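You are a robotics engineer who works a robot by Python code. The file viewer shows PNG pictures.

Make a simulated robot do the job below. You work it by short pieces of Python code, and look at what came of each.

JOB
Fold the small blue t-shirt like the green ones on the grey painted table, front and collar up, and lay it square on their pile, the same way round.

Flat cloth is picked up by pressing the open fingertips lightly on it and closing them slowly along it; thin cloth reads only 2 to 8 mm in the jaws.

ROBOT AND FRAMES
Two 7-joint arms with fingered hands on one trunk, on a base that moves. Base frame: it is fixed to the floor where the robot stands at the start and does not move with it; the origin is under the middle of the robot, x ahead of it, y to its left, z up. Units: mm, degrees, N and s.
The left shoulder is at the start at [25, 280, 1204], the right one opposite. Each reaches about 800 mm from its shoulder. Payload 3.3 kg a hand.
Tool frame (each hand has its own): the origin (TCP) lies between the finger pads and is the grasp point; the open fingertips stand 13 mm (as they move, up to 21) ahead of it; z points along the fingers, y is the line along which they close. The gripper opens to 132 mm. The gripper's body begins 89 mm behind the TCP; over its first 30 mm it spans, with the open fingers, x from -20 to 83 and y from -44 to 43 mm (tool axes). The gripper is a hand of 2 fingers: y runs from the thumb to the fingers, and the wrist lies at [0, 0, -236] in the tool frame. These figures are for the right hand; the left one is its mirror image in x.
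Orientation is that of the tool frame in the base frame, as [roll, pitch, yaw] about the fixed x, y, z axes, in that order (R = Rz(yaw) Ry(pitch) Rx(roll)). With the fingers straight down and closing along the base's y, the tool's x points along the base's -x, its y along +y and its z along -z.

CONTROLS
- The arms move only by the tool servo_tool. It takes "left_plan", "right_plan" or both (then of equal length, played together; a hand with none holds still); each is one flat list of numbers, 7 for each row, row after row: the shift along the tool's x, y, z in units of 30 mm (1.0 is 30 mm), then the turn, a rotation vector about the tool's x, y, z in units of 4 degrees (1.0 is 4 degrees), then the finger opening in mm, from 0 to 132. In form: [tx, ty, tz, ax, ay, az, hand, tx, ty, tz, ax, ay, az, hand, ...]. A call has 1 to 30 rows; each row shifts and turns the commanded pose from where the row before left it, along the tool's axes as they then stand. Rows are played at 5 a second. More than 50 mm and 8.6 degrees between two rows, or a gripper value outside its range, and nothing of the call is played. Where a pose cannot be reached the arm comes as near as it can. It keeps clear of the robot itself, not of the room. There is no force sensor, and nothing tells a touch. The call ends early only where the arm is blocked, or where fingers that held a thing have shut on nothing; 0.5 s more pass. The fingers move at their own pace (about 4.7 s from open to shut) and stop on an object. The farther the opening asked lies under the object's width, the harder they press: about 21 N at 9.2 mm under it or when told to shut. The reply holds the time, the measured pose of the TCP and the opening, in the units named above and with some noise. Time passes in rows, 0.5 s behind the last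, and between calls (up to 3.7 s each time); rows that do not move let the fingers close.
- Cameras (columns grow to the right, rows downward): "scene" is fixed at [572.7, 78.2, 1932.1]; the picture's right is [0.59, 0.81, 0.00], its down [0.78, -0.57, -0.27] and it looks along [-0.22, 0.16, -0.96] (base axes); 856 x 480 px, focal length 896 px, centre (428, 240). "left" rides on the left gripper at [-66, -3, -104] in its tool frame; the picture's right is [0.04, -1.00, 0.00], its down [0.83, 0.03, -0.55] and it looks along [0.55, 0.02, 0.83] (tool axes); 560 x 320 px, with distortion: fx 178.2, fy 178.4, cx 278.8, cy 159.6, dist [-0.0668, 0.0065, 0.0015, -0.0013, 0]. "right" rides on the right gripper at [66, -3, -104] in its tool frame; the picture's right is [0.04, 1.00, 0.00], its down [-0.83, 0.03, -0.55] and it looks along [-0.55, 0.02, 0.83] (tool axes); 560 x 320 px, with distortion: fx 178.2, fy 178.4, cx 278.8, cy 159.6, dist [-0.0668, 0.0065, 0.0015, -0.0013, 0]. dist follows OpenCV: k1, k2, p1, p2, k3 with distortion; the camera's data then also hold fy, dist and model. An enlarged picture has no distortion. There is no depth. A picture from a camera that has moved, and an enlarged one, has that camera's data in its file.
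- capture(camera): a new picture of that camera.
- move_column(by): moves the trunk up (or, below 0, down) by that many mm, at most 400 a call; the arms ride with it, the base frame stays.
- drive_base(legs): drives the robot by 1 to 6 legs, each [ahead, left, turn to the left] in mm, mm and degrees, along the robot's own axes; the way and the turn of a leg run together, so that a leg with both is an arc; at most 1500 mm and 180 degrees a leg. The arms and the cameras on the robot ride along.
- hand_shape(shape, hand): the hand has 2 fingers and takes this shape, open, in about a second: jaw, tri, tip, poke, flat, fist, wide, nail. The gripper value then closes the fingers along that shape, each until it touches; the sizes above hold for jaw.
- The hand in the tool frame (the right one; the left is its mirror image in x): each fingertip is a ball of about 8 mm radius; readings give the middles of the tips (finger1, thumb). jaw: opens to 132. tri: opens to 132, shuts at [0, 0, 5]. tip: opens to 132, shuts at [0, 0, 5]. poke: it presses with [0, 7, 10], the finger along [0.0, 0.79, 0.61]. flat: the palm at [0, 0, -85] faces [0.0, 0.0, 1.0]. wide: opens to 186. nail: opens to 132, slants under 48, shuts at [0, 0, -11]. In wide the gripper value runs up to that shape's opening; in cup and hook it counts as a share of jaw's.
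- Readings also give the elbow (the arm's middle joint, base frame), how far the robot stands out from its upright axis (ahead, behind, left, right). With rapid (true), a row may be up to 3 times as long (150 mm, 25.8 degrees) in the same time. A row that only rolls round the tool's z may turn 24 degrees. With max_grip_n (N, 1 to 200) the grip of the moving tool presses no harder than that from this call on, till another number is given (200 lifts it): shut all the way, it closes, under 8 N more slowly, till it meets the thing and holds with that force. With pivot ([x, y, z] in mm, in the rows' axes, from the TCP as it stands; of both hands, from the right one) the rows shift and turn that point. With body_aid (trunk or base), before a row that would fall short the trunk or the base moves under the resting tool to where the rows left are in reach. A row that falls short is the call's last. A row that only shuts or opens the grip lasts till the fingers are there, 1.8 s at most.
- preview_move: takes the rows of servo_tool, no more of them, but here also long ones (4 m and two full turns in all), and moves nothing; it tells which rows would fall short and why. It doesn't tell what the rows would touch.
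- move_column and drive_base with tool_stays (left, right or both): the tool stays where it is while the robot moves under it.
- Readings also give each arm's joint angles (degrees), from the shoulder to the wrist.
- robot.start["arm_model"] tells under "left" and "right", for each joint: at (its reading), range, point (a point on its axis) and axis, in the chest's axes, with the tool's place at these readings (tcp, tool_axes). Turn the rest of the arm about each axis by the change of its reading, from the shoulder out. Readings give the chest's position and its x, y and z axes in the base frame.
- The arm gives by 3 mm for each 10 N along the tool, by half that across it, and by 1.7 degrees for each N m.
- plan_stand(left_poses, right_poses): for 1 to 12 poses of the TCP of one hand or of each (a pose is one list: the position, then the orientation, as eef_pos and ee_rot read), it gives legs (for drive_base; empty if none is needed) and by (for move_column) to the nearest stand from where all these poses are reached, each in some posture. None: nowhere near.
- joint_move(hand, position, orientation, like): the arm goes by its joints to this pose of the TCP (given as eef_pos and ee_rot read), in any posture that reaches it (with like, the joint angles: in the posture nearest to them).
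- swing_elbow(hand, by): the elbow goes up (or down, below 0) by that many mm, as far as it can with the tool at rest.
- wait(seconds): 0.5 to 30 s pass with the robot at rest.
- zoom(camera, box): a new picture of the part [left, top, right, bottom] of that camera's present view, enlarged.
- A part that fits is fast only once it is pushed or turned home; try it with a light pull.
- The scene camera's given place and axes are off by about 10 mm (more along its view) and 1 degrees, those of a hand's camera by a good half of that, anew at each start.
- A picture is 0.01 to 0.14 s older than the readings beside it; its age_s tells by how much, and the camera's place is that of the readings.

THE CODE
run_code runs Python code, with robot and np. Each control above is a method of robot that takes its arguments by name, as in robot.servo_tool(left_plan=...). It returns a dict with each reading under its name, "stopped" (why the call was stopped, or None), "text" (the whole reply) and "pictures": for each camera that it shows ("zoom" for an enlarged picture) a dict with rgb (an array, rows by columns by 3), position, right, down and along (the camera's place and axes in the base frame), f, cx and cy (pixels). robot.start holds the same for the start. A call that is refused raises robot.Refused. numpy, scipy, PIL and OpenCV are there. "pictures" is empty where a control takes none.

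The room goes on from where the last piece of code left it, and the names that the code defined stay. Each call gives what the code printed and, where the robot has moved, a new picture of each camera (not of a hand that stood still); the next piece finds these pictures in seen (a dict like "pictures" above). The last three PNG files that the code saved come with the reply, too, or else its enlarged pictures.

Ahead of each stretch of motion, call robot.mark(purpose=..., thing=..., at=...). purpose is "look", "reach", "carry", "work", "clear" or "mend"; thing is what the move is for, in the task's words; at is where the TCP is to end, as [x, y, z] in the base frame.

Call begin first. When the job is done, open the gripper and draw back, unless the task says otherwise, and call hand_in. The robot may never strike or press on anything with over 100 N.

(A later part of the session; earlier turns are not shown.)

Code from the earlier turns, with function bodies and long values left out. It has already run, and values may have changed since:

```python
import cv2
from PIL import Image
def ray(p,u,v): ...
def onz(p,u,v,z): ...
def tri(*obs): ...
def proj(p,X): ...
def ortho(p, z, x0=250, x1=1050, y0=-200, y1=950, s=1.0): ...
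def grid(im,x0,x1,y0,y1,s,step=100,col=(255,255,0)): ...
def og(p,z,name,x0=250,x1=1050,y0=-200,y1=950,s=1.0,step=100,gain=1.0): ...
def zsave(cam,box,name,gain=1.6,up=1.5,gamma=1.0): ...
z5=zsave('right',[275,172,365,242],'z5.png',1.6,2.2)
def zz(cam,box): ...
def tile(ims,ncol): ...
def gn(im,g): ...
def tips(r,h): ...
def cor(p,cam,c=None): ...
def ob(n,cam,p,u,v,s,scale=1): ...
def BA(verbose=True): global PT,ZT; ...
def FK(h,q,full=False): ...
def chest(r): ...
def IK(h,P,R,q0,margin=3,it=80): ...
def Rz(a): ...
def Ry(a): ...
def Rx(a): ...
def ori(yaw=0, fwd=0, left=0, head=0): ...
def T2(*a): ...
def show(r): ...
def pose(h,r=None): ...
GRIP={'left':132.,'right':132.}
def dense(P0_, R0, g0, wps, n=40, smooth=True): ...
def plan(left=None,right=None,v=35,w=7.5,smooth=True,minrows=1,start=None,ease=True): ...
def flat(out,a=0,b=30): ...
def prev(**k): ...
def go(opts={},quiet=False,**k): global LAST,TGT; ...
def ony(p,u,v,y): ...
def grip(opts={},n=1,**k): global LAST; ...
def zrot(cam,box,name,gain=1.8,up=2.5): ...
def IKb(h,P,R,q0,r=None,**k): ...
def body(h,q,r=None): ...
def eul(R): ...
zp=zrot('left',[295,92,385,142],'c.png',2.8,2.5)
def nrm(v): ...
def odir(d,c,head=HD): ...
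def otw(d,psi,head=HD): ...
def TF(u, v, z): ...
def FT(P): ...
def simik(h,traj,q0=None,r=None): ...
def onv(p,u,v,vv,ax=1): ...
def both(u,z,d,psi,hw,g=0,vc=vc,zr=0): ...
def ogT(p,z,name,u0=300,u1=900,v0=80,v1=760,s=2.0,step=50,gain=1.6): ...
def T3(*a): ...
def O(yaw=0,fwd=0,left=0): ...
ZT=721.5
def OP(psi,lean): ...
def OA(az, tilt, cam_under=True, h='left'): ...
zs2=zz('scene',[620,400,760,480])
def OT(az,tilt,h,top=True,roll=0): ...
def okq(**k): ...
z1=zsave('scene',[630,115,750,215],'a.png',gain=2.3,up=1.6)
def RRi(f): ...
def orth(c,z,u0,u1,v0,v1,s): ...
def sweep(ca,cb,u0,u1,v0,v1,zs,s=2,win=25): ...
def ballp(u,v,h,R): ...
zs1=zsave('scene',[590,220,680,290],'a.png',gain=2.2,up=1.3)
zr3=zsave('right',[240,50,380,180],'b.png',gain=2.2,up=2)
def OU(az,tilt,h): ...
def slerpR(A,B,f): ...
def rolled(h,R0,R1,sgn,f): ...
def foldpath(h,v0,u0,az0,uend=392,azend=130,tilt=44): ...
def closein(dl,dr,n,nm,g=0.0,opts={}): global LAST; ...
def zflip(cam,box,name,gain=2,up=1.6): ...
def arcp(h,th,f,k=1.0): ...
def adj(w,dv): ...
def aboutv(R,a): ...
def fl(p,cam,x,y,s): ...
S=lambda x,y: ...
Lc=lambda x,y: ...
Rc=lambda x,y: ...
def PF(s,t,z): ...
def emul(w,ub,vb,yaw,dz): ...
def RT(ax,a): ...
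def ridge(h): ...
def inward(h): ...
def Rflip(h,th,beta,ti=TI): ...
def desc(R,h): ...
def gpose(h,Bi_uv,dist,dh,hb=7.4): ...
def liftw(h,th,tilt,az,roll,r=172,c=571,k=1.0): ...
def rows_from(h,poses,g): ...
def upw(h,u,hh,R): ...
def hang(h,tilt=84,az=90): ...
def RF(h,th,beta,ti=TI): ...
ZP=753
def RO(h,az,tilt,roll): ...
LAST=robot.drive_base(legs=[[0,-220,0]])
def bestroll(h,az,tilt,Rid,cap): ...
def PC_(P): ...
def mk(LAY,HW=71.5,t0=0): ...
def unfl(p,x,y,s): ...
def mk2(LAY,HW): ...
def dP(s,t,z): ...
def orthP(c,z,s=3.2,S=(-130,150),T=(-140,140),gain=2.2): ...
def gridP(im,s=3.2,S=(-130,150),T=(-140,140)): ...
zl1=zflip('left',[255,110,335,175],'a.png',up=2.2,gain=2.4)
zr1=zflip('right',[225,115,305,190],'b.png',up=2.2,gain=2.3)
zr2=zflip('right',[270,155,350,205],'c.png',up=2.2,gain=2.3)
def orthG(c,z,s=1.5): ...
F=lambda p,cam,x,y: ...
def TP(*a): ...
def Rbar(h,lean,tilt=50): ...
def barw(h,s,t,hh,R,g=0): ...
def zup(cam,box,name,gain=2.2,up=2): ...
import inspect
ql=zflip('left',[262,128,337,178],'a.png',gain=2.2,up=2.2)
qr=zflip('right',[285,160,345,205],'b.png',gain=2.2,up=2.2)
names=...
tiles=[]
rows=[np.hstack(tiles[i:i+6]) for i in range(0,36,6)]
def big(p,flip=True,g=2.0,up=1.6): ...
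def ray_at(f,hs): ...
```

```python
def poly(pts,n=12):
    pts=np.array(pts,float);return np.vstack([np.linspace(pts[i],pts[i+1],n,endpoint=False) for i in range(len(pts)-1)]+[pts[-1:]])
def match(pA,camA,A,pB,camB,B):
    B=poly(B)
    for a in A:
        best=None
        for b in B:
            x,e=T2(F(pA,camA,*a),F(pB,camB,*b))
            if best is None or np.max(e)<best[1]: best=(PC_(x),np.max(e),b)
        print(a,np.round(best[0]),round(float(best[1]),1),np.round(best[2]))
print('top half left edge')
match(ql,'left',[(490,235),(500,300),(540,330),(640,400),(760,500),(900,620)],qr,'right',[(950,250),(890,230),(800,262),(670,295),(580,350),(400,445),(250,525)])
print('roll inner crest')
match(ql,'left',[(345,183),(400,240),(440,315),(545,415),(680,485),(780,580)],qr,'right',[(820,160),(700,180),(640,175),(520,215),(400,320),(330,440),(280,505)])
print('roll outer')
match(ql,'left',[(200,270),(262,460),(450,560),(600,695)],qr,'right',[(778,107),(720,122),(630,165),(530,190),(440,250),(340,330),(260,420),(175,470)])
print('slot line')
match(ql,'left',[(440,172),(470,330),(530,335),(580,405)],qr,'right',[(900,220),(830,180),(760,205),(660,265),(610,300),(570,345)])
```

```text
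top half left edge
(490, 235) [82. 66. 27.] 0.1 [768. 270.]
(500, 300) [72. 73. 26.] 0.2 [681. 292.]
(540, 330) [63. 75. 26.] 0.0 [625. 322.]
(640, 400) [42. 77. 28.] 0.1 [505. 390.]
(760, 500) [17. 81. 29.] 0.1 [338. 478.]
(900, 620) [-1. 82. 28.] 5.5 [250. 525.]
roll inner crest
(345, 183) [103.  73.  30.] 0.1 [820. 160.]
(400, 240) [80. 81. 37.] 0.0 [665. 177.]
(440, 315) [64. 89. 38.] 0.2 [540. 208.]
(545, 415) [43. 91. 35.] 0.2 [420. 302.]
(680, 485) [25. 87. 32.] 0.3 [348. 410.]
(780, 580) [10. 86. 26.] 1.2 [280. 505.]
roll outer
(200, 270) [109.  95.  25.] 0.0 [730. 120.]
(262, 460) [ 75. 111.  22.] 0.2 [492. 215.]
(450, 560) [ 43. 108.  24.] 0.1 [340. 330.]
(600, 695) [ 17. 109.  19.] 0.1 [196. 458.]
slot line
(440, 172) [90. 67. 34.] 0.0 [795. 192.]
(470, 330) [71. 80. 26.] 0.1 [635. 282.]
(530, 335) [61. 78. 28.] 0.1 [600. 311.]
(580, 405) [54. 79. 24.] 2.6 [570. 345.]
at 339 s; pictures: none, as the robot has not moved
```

```python
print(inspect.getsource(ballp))
print('hem edge');match(ql,'left',[(375,203),(440,172),(480,150)],qr,'right',[(778,107),(830,160),(880,210),(950,250),(1000,275),(1052,295)])
# top-down views of the earlier pictures, to scale (table frame)
def orthT(c,z,U,V,s=2.0,gain=1.8):
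    uu,vv=np.meshgrid(np.arange(U[1],U[0],-1/s),np.arange(V[1],V[0],-1/s),indexing='ij')
    O_=TF(0,0,z);eu=TF(1,0,z)-O_;ev=TF(0,1,z)-O_
    P=O_+uu[...,None]*eu+vv[...,None]*ev-np.array(c['position'])
    Z=P@np.array(c['along']);x=(P@np.array(c['right']))/Z*c['f']+c['cx'];y=(P@np.array(c['down']))/Z*c['f']+c['cy']
    x[Z<0]=-9
    im=cv2.remap(gn(c['rgb'],gain),x.astype(np.float32),y.astype(np.float32),cv2.INTER_CUBIC)
    for a in range(int(U[0]//50*50),int(U[1]),50):
        yy=int((U[1]-a)*s);cv2.line(im,(0,yy),(im.shape[1],yy),(255,255,0),1);cv2.putText(im,str(a),(2,yy-2),0,.4,(255,0,0),1)
    for a in range(int(V[0]//50*50),int(V[1]),50):
        xx=int((V[1]-a)*s);cv2.line(im,(xx,0),(xx,im.shape[0]),(255,255,0),1);cv2.putText(im,str(a),(xx+2,12),0,.4,(255,0,0),1)
    return im
Image.fromarray(np.hstack([orthT(zr3,ZT+8,(300,800),(100,600),1.7),orthT(zs1,ZT+8,(300,800),(100,600),1.7)])).save('a.png')
Image.fromarray(np.hstack([orthT(z1,ZT+3,(300,900),(0,700),1.2),orthT(zs2,ZT+3,(300,900),(0,700),1.2)])).save('b.png')
sm={k:np.round(v,0).tolist() for k,v in globals().items() if isinstance(v,np.ndarray) and v.shape in((2,),(3,)) and not k.startswith('_')}
print(sm)
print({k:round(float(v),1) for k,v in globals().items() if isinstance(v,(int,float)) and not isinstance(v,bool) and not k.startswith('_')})
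```

```text
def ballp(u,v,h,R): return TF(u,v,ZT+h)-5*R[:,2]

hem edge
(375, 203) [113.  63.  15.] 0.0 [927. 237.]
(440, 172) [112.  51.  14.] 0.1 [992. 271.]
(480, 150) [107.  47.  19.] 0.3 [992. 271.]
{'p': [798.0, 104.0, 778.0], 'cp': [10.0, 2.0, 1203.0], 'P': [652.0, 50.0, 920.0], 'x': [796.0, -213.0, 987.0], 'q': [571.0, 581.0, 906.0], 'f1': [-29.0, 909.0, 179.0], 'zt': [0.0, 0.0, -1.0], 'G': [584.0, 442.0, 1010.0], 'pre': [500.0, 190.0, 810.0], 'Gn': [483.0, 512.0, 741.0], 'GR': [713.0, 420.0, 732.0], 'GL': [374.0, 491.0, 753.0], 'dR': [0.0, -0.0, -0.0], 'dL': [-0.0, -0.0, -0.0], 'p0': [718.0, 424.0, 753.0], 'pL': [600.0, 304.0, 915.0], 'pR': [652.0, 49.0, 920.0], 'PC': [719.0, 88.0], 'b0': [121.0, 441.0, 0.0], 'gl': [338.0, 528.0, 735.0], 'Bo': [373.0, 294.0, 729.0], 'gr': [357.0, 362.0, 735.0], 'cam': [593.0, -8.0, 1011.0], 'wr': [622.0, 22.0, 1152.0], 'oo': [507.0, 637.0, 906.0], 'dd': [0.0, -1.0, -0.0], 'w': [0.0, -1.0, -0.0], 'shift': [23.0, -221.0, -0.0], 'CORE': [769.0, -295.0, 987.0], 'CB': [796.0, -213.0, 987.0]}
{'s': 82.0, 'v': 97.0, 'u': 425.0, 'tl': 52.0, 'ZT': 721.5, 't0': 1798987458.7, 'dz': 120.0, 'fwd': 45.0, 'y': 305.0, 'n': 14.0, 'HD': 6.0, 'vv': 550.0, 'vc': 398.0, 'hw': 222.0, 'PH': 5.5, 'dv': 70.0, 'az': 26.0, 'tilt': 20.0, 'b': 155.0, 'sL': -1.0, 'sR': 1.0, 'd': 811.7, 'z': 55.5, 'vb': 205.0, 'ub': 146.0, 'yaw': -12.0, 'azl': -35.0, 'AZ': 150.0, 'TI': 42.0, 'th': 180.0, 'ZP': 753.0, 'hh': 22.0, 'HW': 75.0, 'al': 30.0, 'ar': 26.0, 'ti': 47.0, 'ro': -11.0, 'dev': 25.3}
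at 339 s; pictures: a.png, b.png
```

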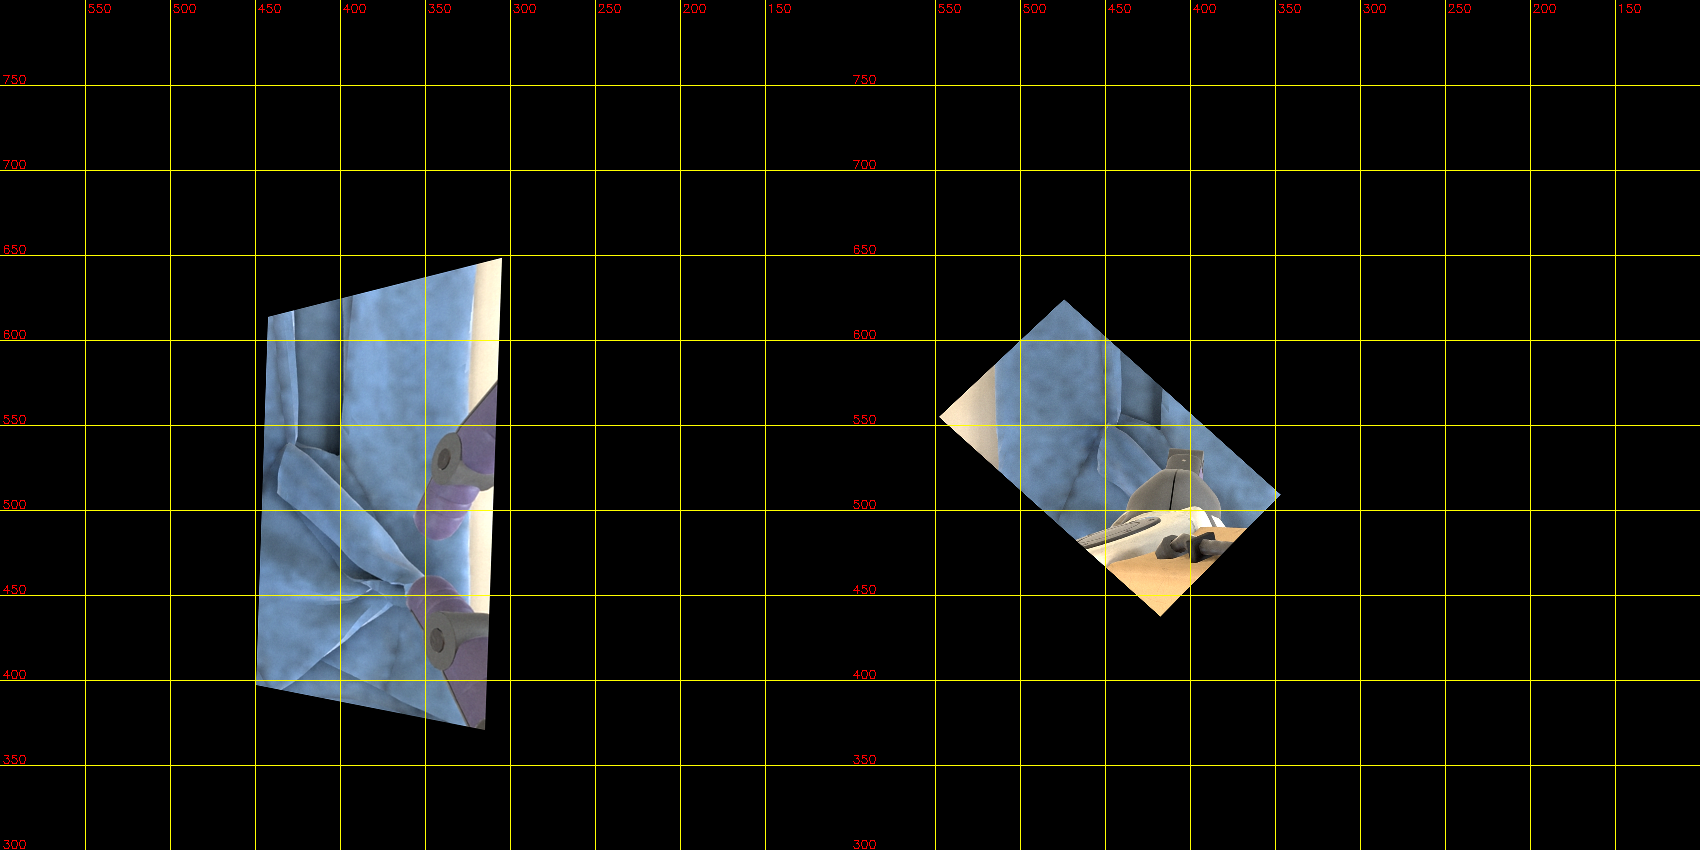

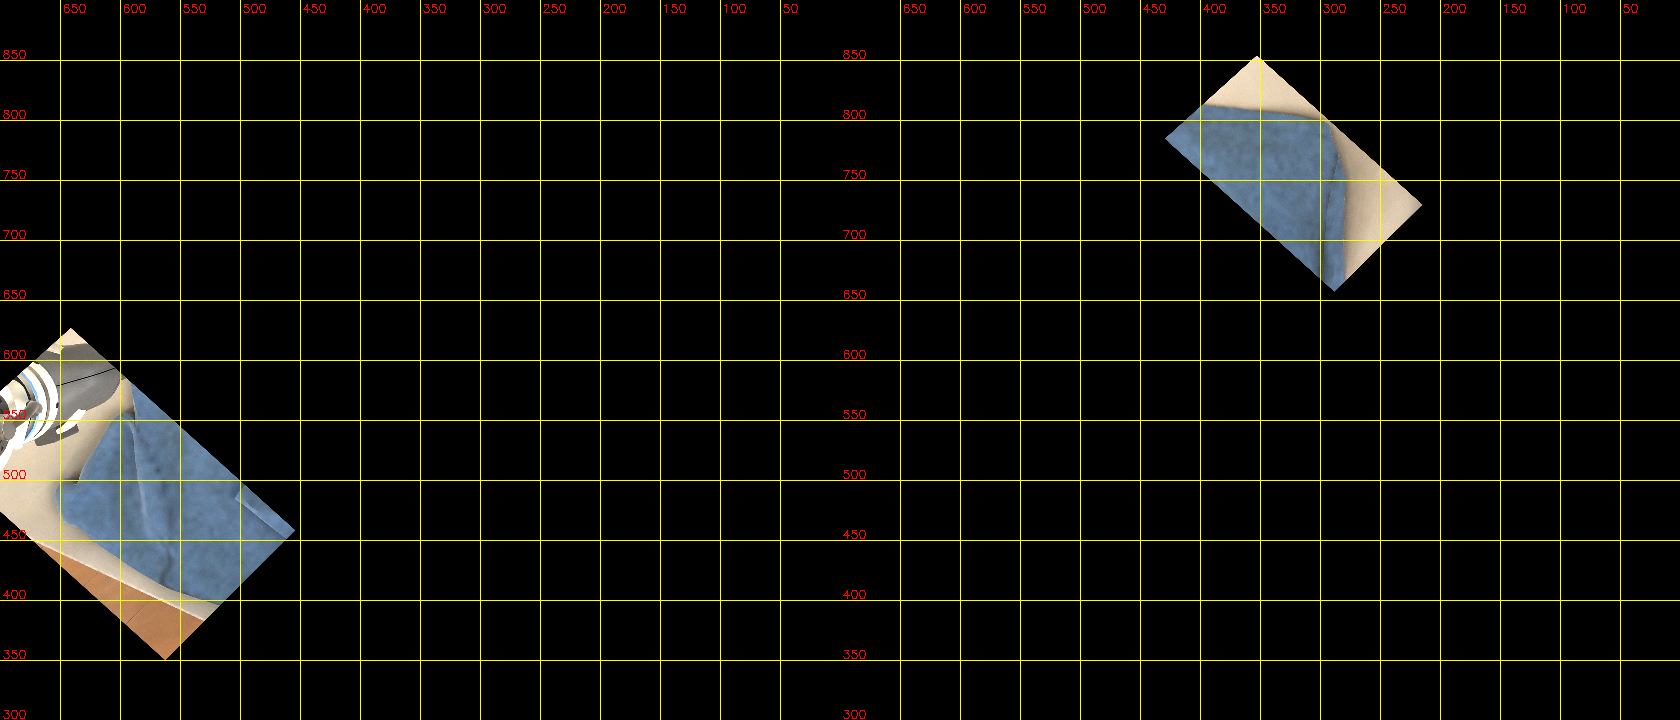

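```python
def zb_(g): return 5+np.sqrt(72**2-(8+g/2-41)**2)-np.sqrt(72**2-33**2)
for h in ('left','right'):
    P,R=pose(h)[:2];print(h,[np.round(R.T@(np.array(t)-P),1) for t in tips(LAST,h)],round(zb_(60),1))
def bw(s,t,hh,R,g): return (PF(s,t,ZP+hh)-zb_(g)*R[:,2],R,g)
for azl,azr in((-84,78),(-75,70),(-65,60)):
    RL=OU(azl,45,'left');RR=OU(azr,20,'right');RR2=OU(azr,38,'right')
    L=[bw(40,150,90,OU(azl,40,'left'),42),bw(62,135,60,RL,42),bw(62,112,36,RL,42),bw(62,82,19,RL,42),bw(62,55,16,RL,42)]
    Rr=[bw(30,30,100,RR,26),bw(55,62,58,RR,26),bw(55,62,25,RR,26),bw(50,42,75,RR2,0),bw(50,42,75,RR2,0)]
    print(azl,okq(left=L,v=40)[:2]);print(azr,okq(right=Rr,v=40)[:2]);print('both',okq(left=L,right=Rr,v=40)[:2])
```

```text
left [array([ 0.5, 38.1,  5.2]), array([  0.6, -38.1,   4.8])] 12.9
right [array([-0.4, 38.6,  5.2]), array([ -0.6, -37.5,   4.7])] 12.9
-84 (11, 'left hand would fall short: row 8, 9, 10, 11 (row 8: the arm is stretched; short by 6.0 mm and 1.0 degrees; the last pose is in reach with the trunk moved by -150.0 mm; w')
78 (12, 'right hand would fall short: row 7, 8 (row 7: joint 3 at its end (1 is at the shoulder); short by 3.0 mm and 1.0 degrees; another posture of the arm reaches the last pose')
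both (13, 'left hand would fall short: row 9, 10, 11, 12, 13 (row 9: the arm is stretched; short by 25.0 mm and 2.0 degrees; the last pose is in reach with the trunk moved by -150.0')
-75 (10, 'left hand would fall short: row 9, 10 (row 9: the arm is stretched; short by 18.0 mm and 0.0 degrees; the last pose is in reach with the trunk moved by -50.0 mm; with bod')
70 (11, 'right hand would fall short: row 7, 8 (row 7: joint 3 at its end (1 is at the shoulder); short by 18.0 mm and 0.0 degrees; another posture of the arm reaches the last pos')
both (13, 'left hand would fall short: row 12, 13 (row 12: the arm is stretched; short by 19.0 mm and 0.0 degrees; the last pose is in reach with the trunk moved by -50.0 mm; with b')
-65 (9, 'every row is in reach')
60 (11, 'right hand would fall short: row 8 (row 8: joint 3 at its end (1 is at the shoulder); short by 34.0 mm and 0.0 degrees; another posture of the arm reaches the last pose; ')
both (12, 'right hand would fall short: row 8 (row 8: joint 3 at its end (1 is at the shoulder); short by 23.0 mm and 0.0 degrees; another posture of the arm reaches the last pose; ')
at 339 s; pictures: scene
```

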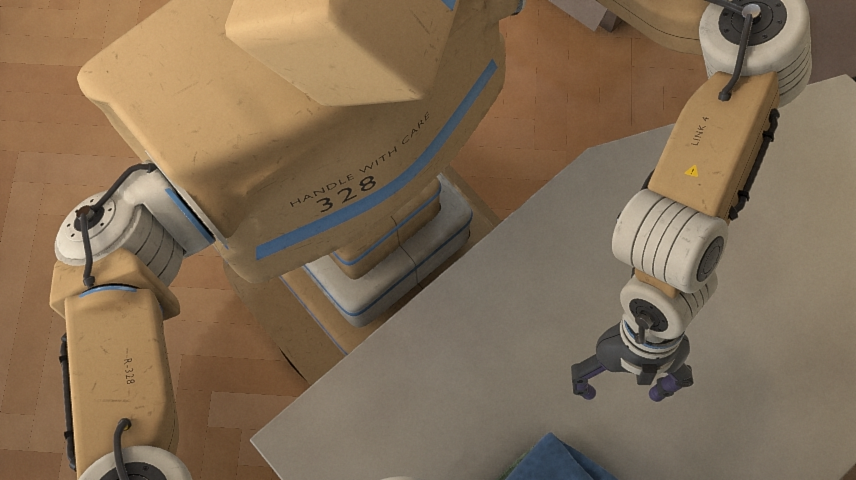

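```python
def bw(s,t,hh,R,g): return (PF(s,t,ZP+hh)-5*R[:,2],R,g)
for azl,ti in((-78,55),(-72,52),(-72,58),(-68,50),(-65,50)):
    RL=OU(azl,ti,'left')
    L=[bw(40,150,90,OU(azl,40,'left'),42),bw(62,135,60,RL,42),bw(62,112,36,RL,42),bw(62,82,19,RL,42),bw(62,48,15,RL,42)]
    cam=L[-1][0]+RL@np.array([-66,-3,-104.])
    print('L',azl,ti,okq(left=L,v=40)[1][:90],np.round(PC_(cam)))
for azr,ti in((75,28),(75,35),(65,30),(65,38),(55,35),(55,42)):
    RR=OU(azr,ti,'right');RR2=OU(azr,45,'right')
    Rr=[bw(30,30,100,RR,26),bw(55,62,58,RR,26),bw(55,62,23,RR,26),bw(55,62,23,RR,0),bw(50,42,75,RR2,0),bw(60,78,30,RR,0)]
    cam=Rr[2][0]+RR@np.array([66,-3,-104.])
    print('R',azr,ti,okq(right=Rr,v=40)[1][:110],np.round(PC_(cam)))
```

```text
L -78 55 left hand would fall short: row 10, 11, 12 (row 10: the arm is stretched; short by 18.0 mm [ 51. 175.  24.]
L -72 52 left hand would fall short: row 10, 11 (row 10: the arm is stretched; short by 10.0 mm and [ 38. 172.  30.]
L -72 58 left hand would fall short: row 11, 12 (row 11: the arm is stretched; short by 9.0 mm and  [ 37. 173.  17.]
L -68 50 left hand would fall short: row 10 (row 10: the arm is stretched; short by 5.0 mm and 0.0  [ 29. 170.  34.]
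L -65 50 every row is in reach [ 23. 168.  34.]
R 75 28 right hand would fall short: row 14 (row 14: joint 3 at its end (1 is at the shoulder); short by 15.0 mm and 3 [ 20. -42.  88.]
R 75 35 every row is in reach [ 17. -48.  74.]
R 65 30 every row is in reach [  1. -36.  84.]
R 65 38 every row is in reach [ -3. -42.  68.]
R 55 35 every row is in reach [-18. -29.  74.]
R 55 42 every row is in reach [-22. -33.  60.]
at 339 s; pictures: scene
```

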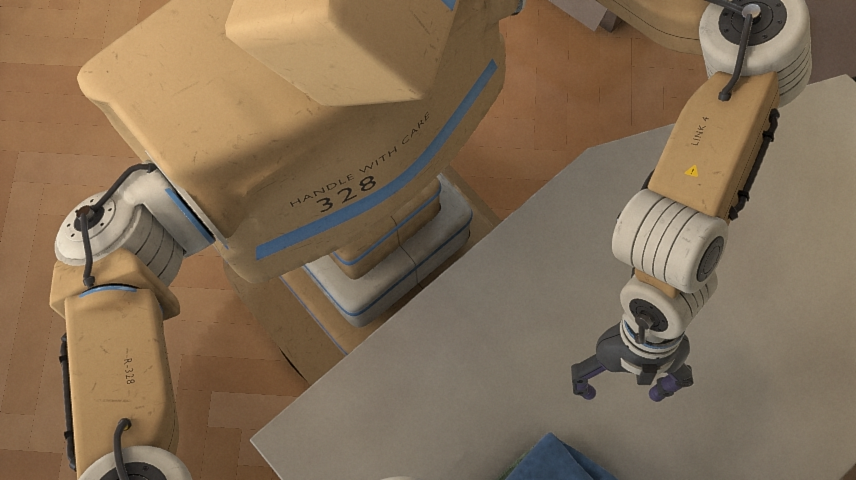

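```python
RL=OU(-64,45,'left');RR=OU(65,30,'right')
L=[bw(10,155,105,OU(-55,33,'left'),35),bw(58,140,62,RL,22)]
Rr=[bw(15,10,115,OU(55,24,'right'),40),bw(54,58,60,RR,26)]
n,t,tr=okq(left=L,right=Rr,v=30);print(n,t)
assert 'every row' in t
robot.mark(purpose='reach',thing='left edge of the blue t-shirt',at=[float(x) for x in Rr[-1][0]])
go(left=L,right=Rr,v=30)
for h in ('left','right'): print(h,[np.round(PC_(t),1) for t in tips(LAST,h)])
pl=zflip('left',[170,110,390,250],'a.png',gain=2.2,up=2.2)
pr=zflip('right',[170,85,390,225],'b.png',gain=2.0,up=2.2)
```

```text
9 every row is in reach
t 341.7 stopped None
left [733.1, 314.0, 817.5] [179.7, -45.0, -57.7] w 21.5 q [91.6, 14.1, -106.1, 58.4, -29.9, 17.9, -8.1] el [427.0, 577.0, 1086.0]
right [747.4, 226.9, 816.7] [180.0, 30.0, -108.8] w 25.5 q [98.3, 0.3, -120.2, 38.5, -40.2, 34.6, -7.0] el [491.0, -1.0, 1114.0]
base [140.5, 220.7, 5.8] chest [160.2, 223.1, 1102.8]
left err [ 0.2 -0.4 -1. ] 0.2
right err [ 1.  -1.  -0.6] 0.2
left [array([ 40.3, 133.3,  61.3]), array([ 75.7, 146.2,  60.5])]
right [array([36. , 67.1, 58.9]), array([74. , 45.5, 58.9])]
at 342 s; pictures: scene, right, left, a.png, b.png
```

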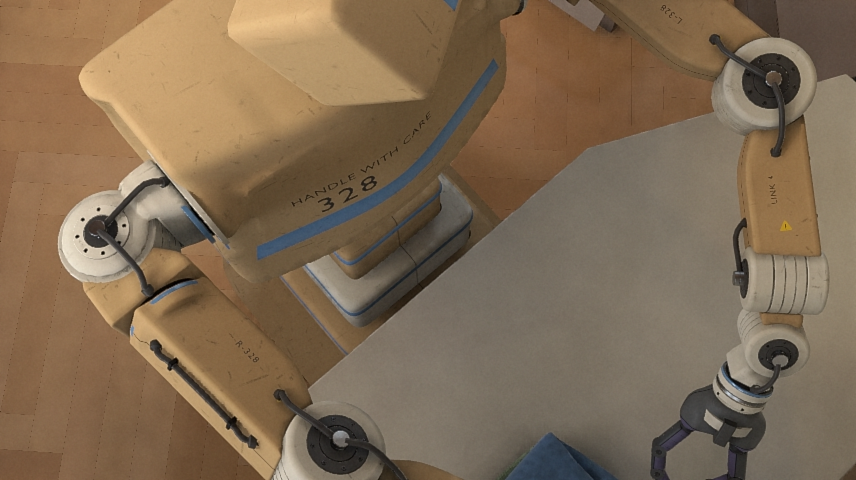

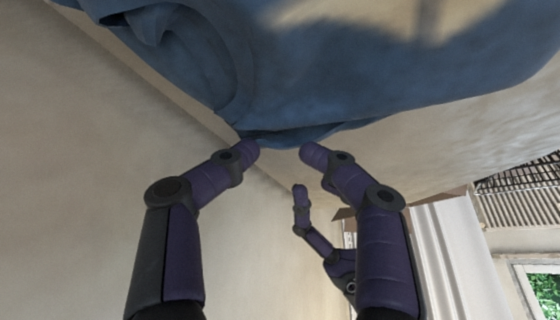

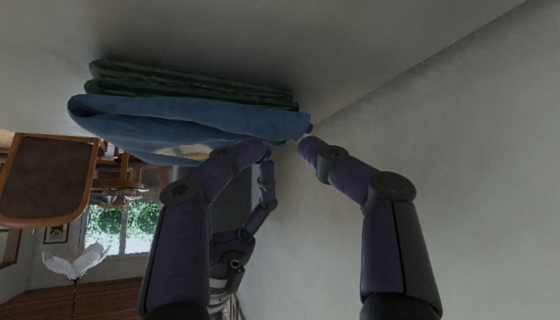

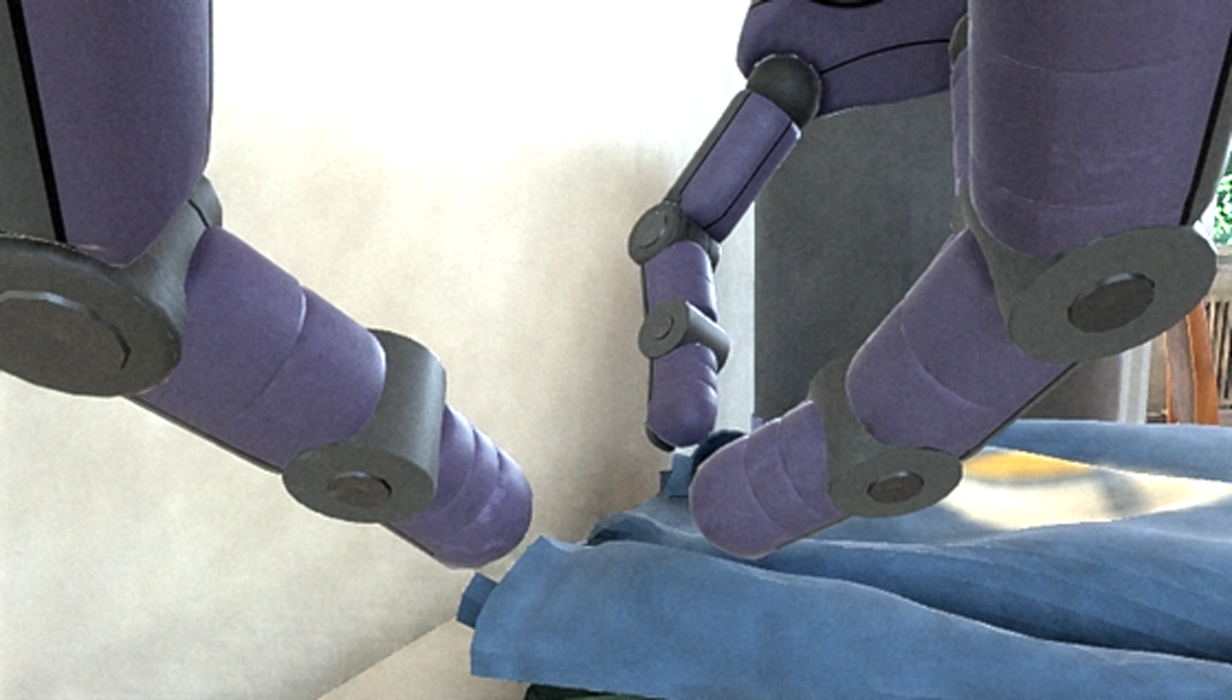

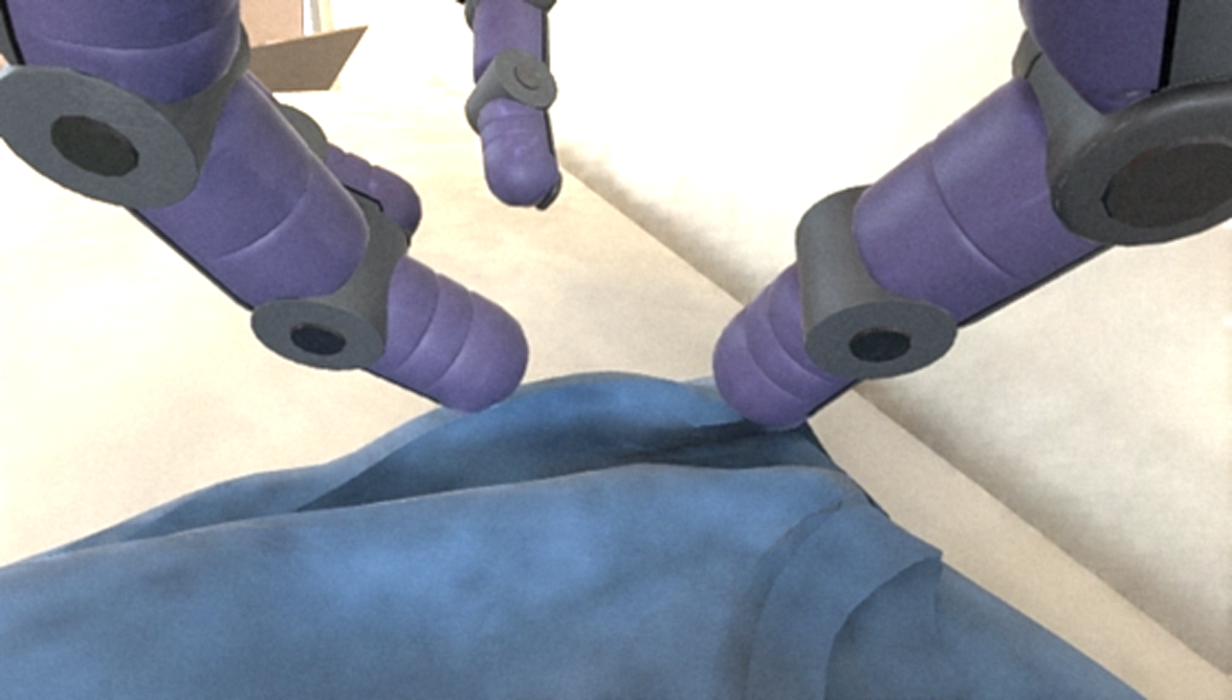

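```python
pl2=zflip('left',[60,50,340,210],'a.png',gain=2.4,up=2.2)
pr2=zflip('right',[220,105,340,175],'b.png',gain=2.2,up=2.2)
def sideP(c,t,S=(-120,140),H=(-40,70),s=5,gain=2.4):
    hh,ss=np.meshgrid(np.arange(H[1],H[0],-1/s),np.arange(S[1],S[0],-1/s),indexing='ij')
    O_=PF(0,t,ZP);es=PF(1,t,ZP)-O_
    P=O_+ss[...,None]*es+hh[...,None]*np.array([0,0,1.])-np.array(c['position'])
    Z=P@np.array(c['along']);x=(P@np.array(c['right']))/Z*c['f']+c['cx'];y=(P@np.array(c['down']))/Z*c['f']+c['cy']
    im=cv2.remap(gn(c['rgb'],gain),x.astype(np.float32),y.astype(np.float32),cv2.INTER_CUBIC);o=im.copy()
    for a in range(-120,141,20):
        xx=int((S[1]-a)*s);cv2.line(o,(xx,0),(xx,o.shape[0]),(255,255,0),1);cv2.putText(im,str(a),(xx+2,12),0,.4,(255,0,0),1)
    for a in range(-40,71,10):
        yy=int((H[1]-a)*s);cv2.line(o,(0,yy),(o.shape[1],yy),(255,255,0),1);cv2.putText(im,str(a),(2,yy-2),0,.4,(255,0,0),1)
    return cv2.addWeighted(im,.75,o,.25,0)
Image.fromarray(sideP(cor(pl2,'left'),90)).save('c.png');print(PC_(pl2['position']),PC_(pr2['position']))
```

```text
[ 16.51803245 257.10045625  91.        ] [  0.65873123 -41.15259497 120.4       ]
at 342 s; pictures: a.png, b.png, c.png
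```

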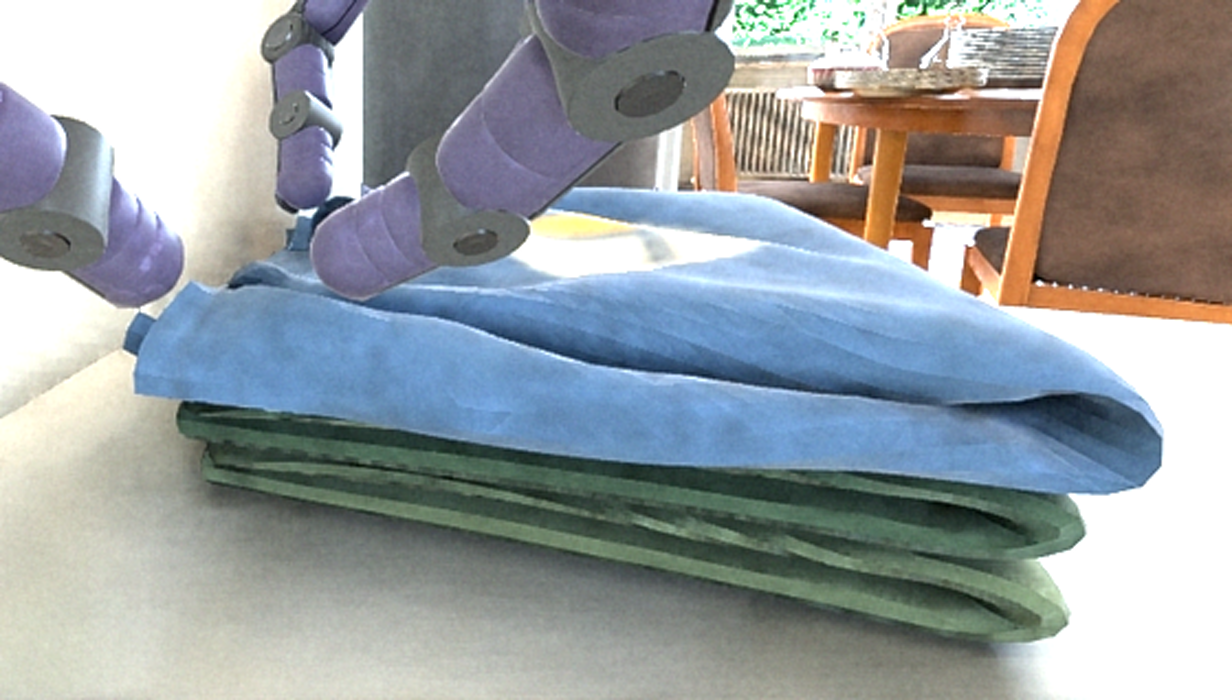

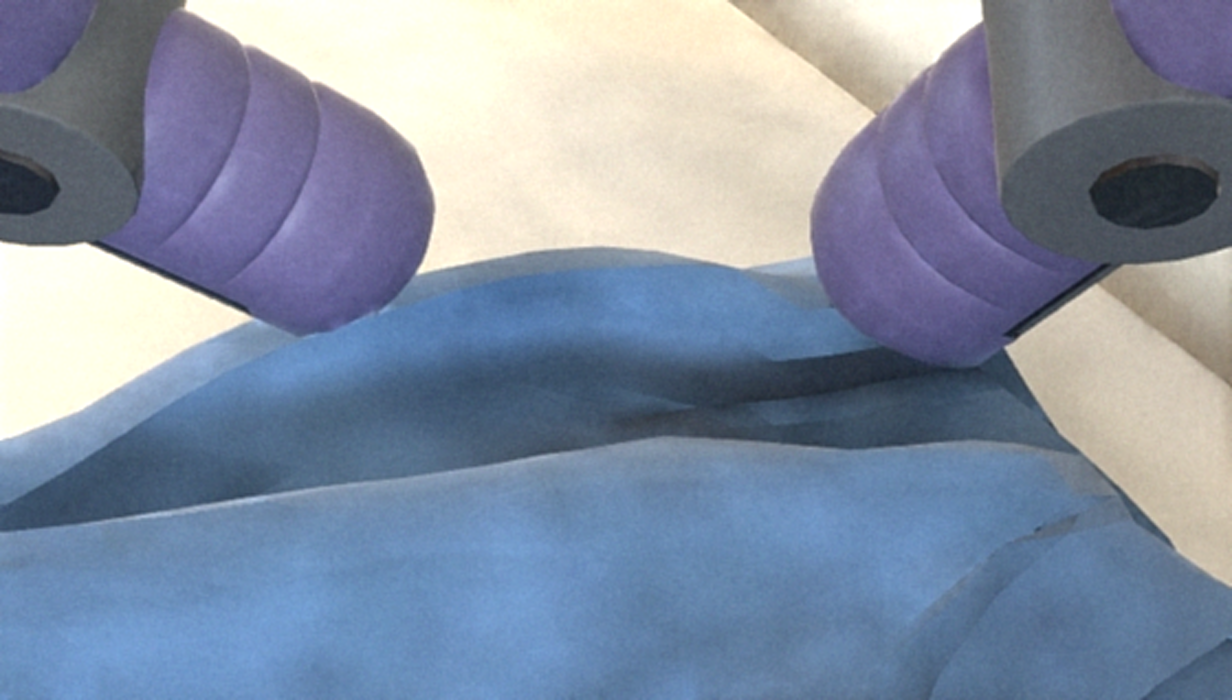

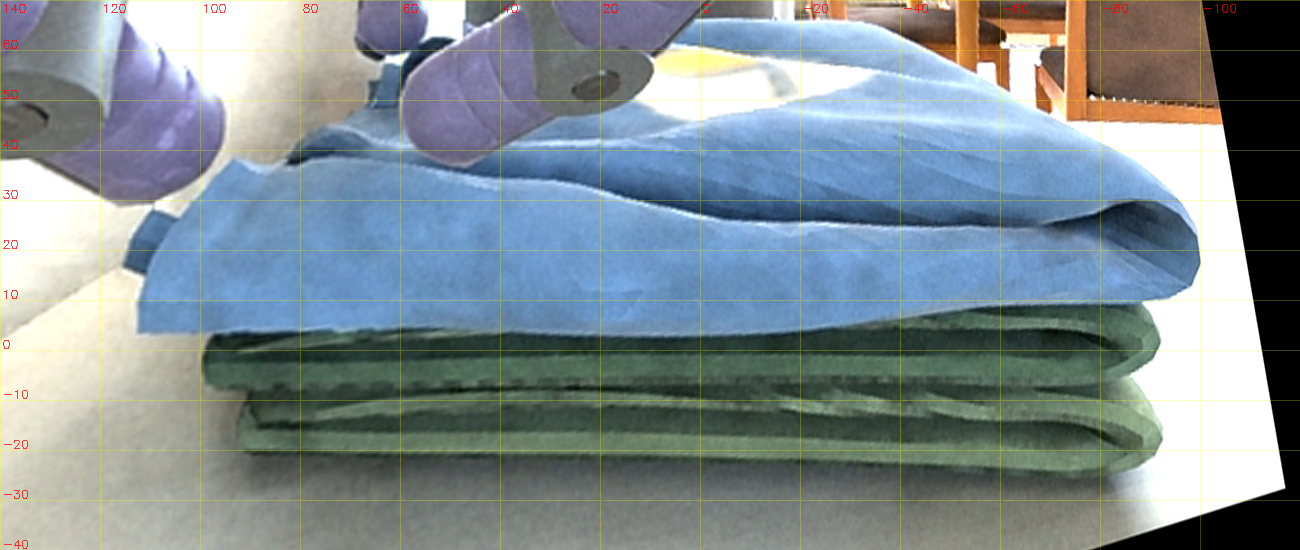

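```python
Rr=[bw(54,61,40,RR,26),bw(54,61,28,RR,26)]
n,t,tr=okq(right=Rr,v=10);print(n,t)
assert 'every row' in t
robot.mark(purpose='reach',thing='left edge of the blue t-shirt',at=[float(x) for x in Rr[-1][0]])
go(right=Rr,v=10)
for h in ('right',): print(h,[np.round(PC_(t),1) for t in tips(LAST,h)])
pl=zflip('left',[190,85,330,175],'a.png',gain=2.4,up=2.2)
pr=zflip('right',[200,105,360,205],'b.png',gain=2.2,up=2.2)
```

```text
5 every row is in reach
t 343.0 stopped None
left [733.0, 314.0, 817.5] [179.7, -45.0, -57.7] w 21.5 q [91.6, 14.1, -106.1, 58.4, -29.9, 17.9, -8.1] el [427.0, 577.0, 1086.0]
right [745.5, 231.0, 785.5] [179.9, 29.9, -109.3] w 25.5 q [94.2, -1.4, -121.2, 35.4, -37.9, 33.6, -7.1] el [489.0, 7.0, 1092.0]
base [140.5, 220.7, 5.8] chest [160.2, 223.2, 1102.8]
right err [-0.3  0.1  0.2] 0.3
right [array([35. , 71.6, 27.7]), array([72.9, 49.7, 27.6])]
at 343 s; pictures: scene, right, a.png, b.png
```

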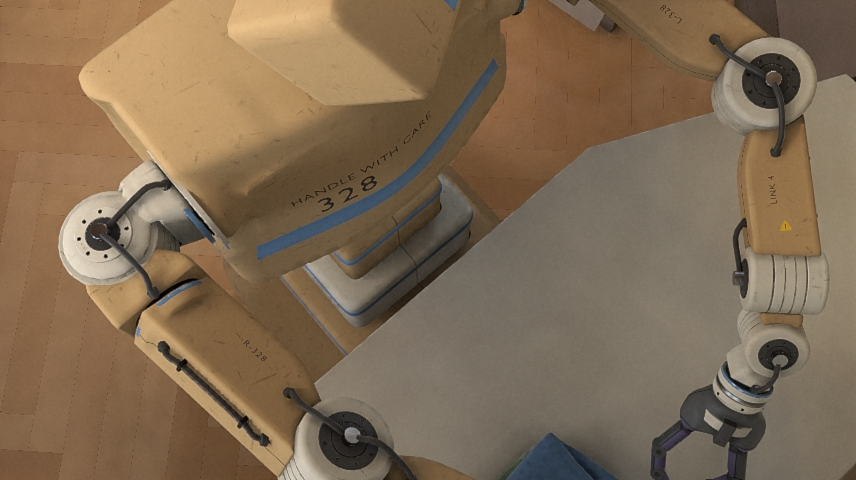

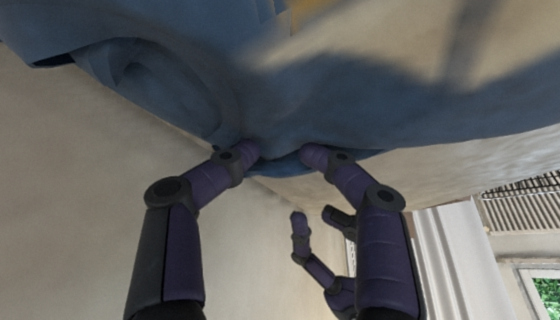

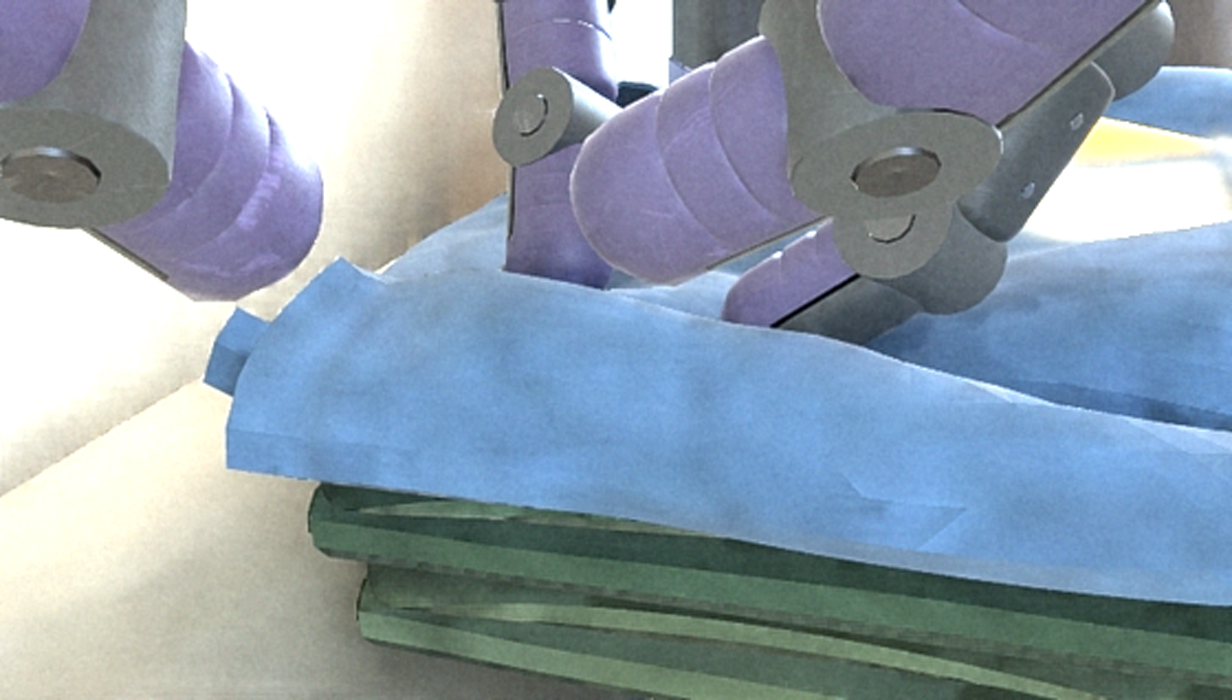

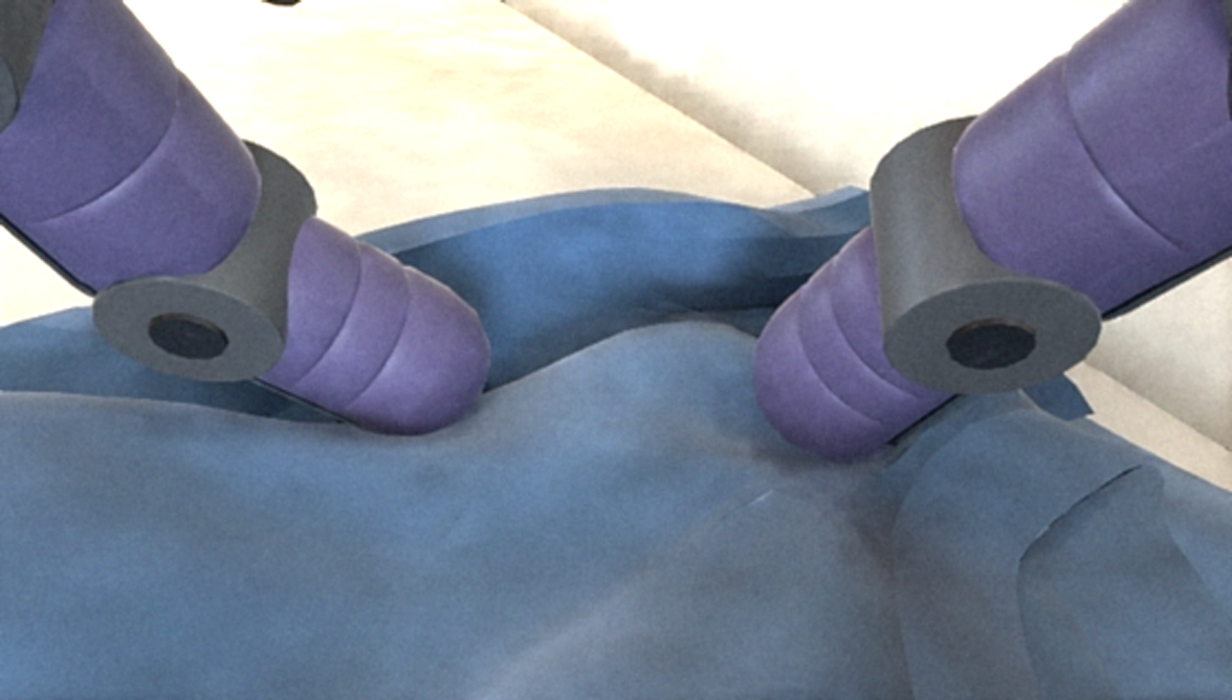

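```python
robot.mark(purpose='work',thing='left edge of the blue t-shirt',at=[float(x) for x in bw(54,60,24,RR,0)[0]])
P,R=pose('right')[:2]
d=R.T@np.array([0,0,-3.5])/30
rows=[*d,0,0,0,26]+[0,0,0,0,0,0,26]+[0,0,0,0,0,0,21]+[0,0,0,0,0,0,16]+[0,0,0,0,0,0,11]+[0,0,0,0,0,0,0]*2
r=robot.servo_tool(right_plan=[float(x) for x in rows]);LAST=r;GRIP['right']=0.;show(r)
print([np.round(PC_(t),1) for t in tips(LAST,'right')])
pl=zflip('left',[190,85,330,175],'a.png',gain=2.4,up=2.2)
pr=zflip('right',[200,105,360,205],'b.png',gain=2.2,up=2.2)
```

```text
t 345.3 stopped None
left [733.3, 314.2, 818.0] [179.7, -45.0, -57.7] w 21.5 q [91.6, 14.0, -106.1, 58.2, -29.9, 18.0, -8.1] el [428.0, 577.0, 1086.0]
right [746.4, 230.8, 781.9] [180.0, 29.9, -109.3] w 11.3 q [93.6, -1.9, -121.8, 34.1, -37.4, 34.2, -7.1] el [489.0, 10.0, 1089.0]
base [140.5, 220.7, 5.8] chest [160.0, 223.2, 1102.8]
[array([47.5, 63.9, 26.8]), array([61.4, 54.9, 27.6])]
at 346 s; pictures: scene, right, a.png, b.png
```

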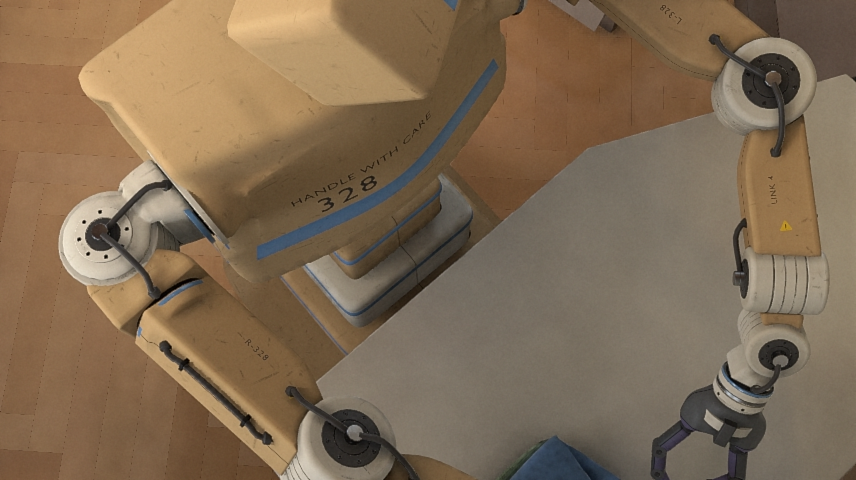

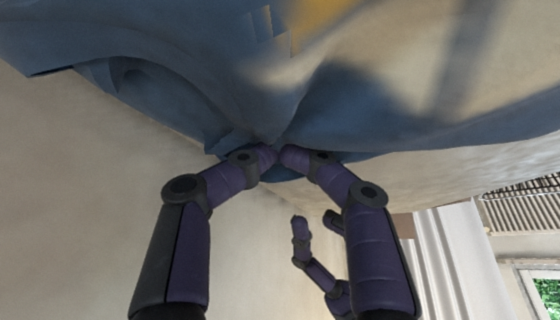

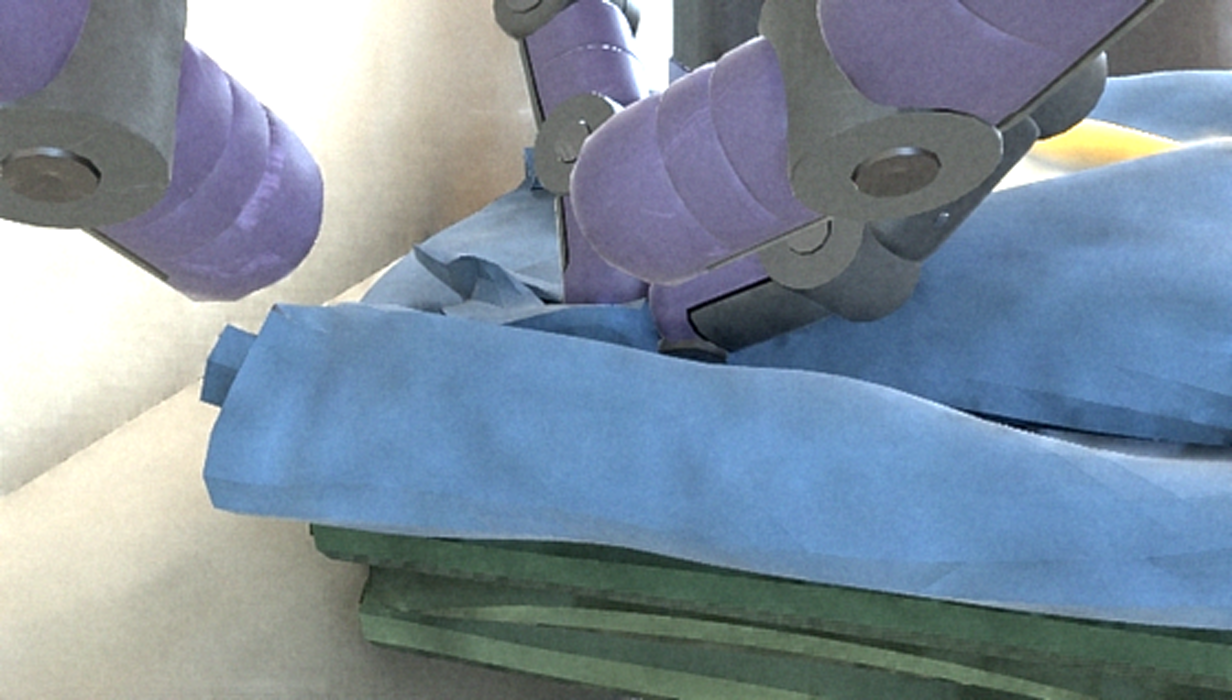

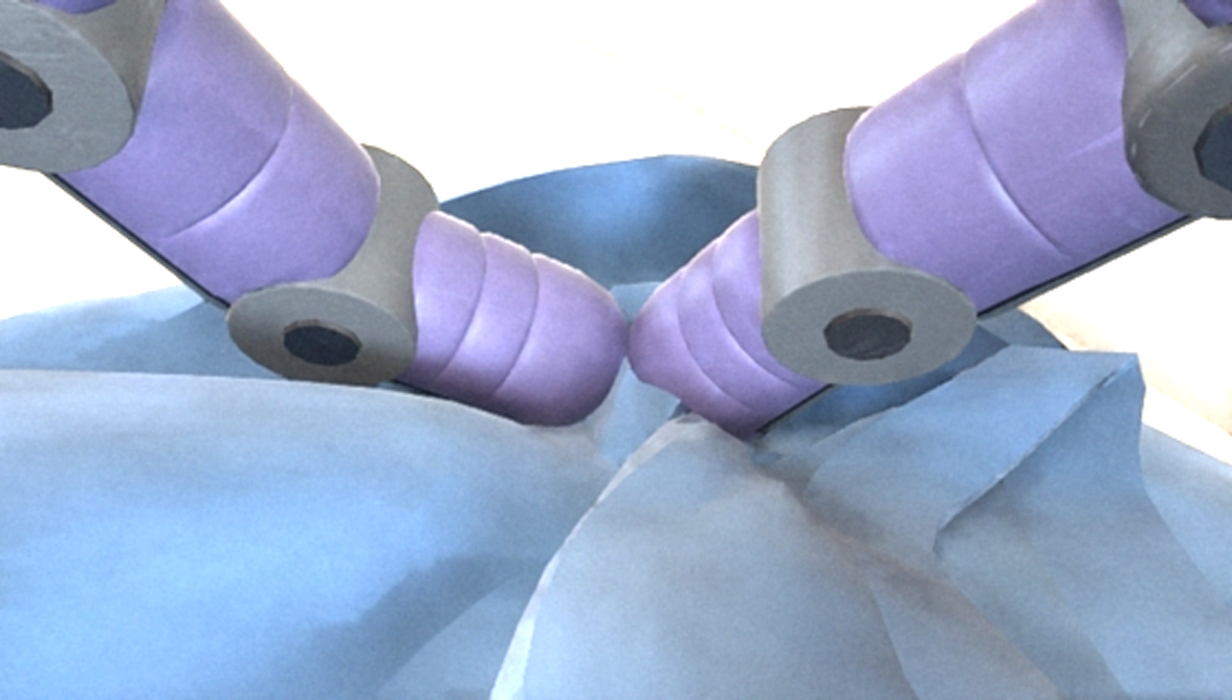

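```python
Rr=[bw(54,59,38,RR,0),bw(52,54,54,OU(65,34,'right'),0)]
n,t,tr=okq(right=Rr,v=8);print(n,t)
assert 'every row' in t
robot.mark(purpose='work',thing='left edge of the blue t-shirt',at=[float(x) for x in Rr[-1][0]])
go(right=Rr,v=8)
print([np.round(PC_(t),1) for t in tips(LAST,'right')])
pl=zflip('left',[140,75,330,190],'a.png',gain=2.4,up=2.2)
pr=zflip('right',[170,80,390,210],'b.png',gain=2.0,up=2.2)
```

```text
5 every row is in reach
t 350.8 stopped None
left [733.3, 314.0, 818.0] [179.7, -45.0, -57.7] w 21.5 q [91.6, 14.1, -106.1, 58.3, -29.9, 18.0, -8.1] el [428.0, 577.0, 1086.0]
right [743.6, 222.9, 810.5] [-179.9, 34.1, -108.8] w 9.3 q [96.7, 7.4, -114.6, 48.1, -37.8, 27.4, -8.1] el [495.0, -36.0, 1108.0]
base [140.5, 220.7, 5.8] chest [160.2, 223.0, 1102.8]
right err [-1.5 -0.4 -0.6] 0.2
[array([43.2, 56.8, 55.5]), array([57.5, 48.1, 54.8])]
at 351 s; pictures: scene, right, a.png, b.png
```

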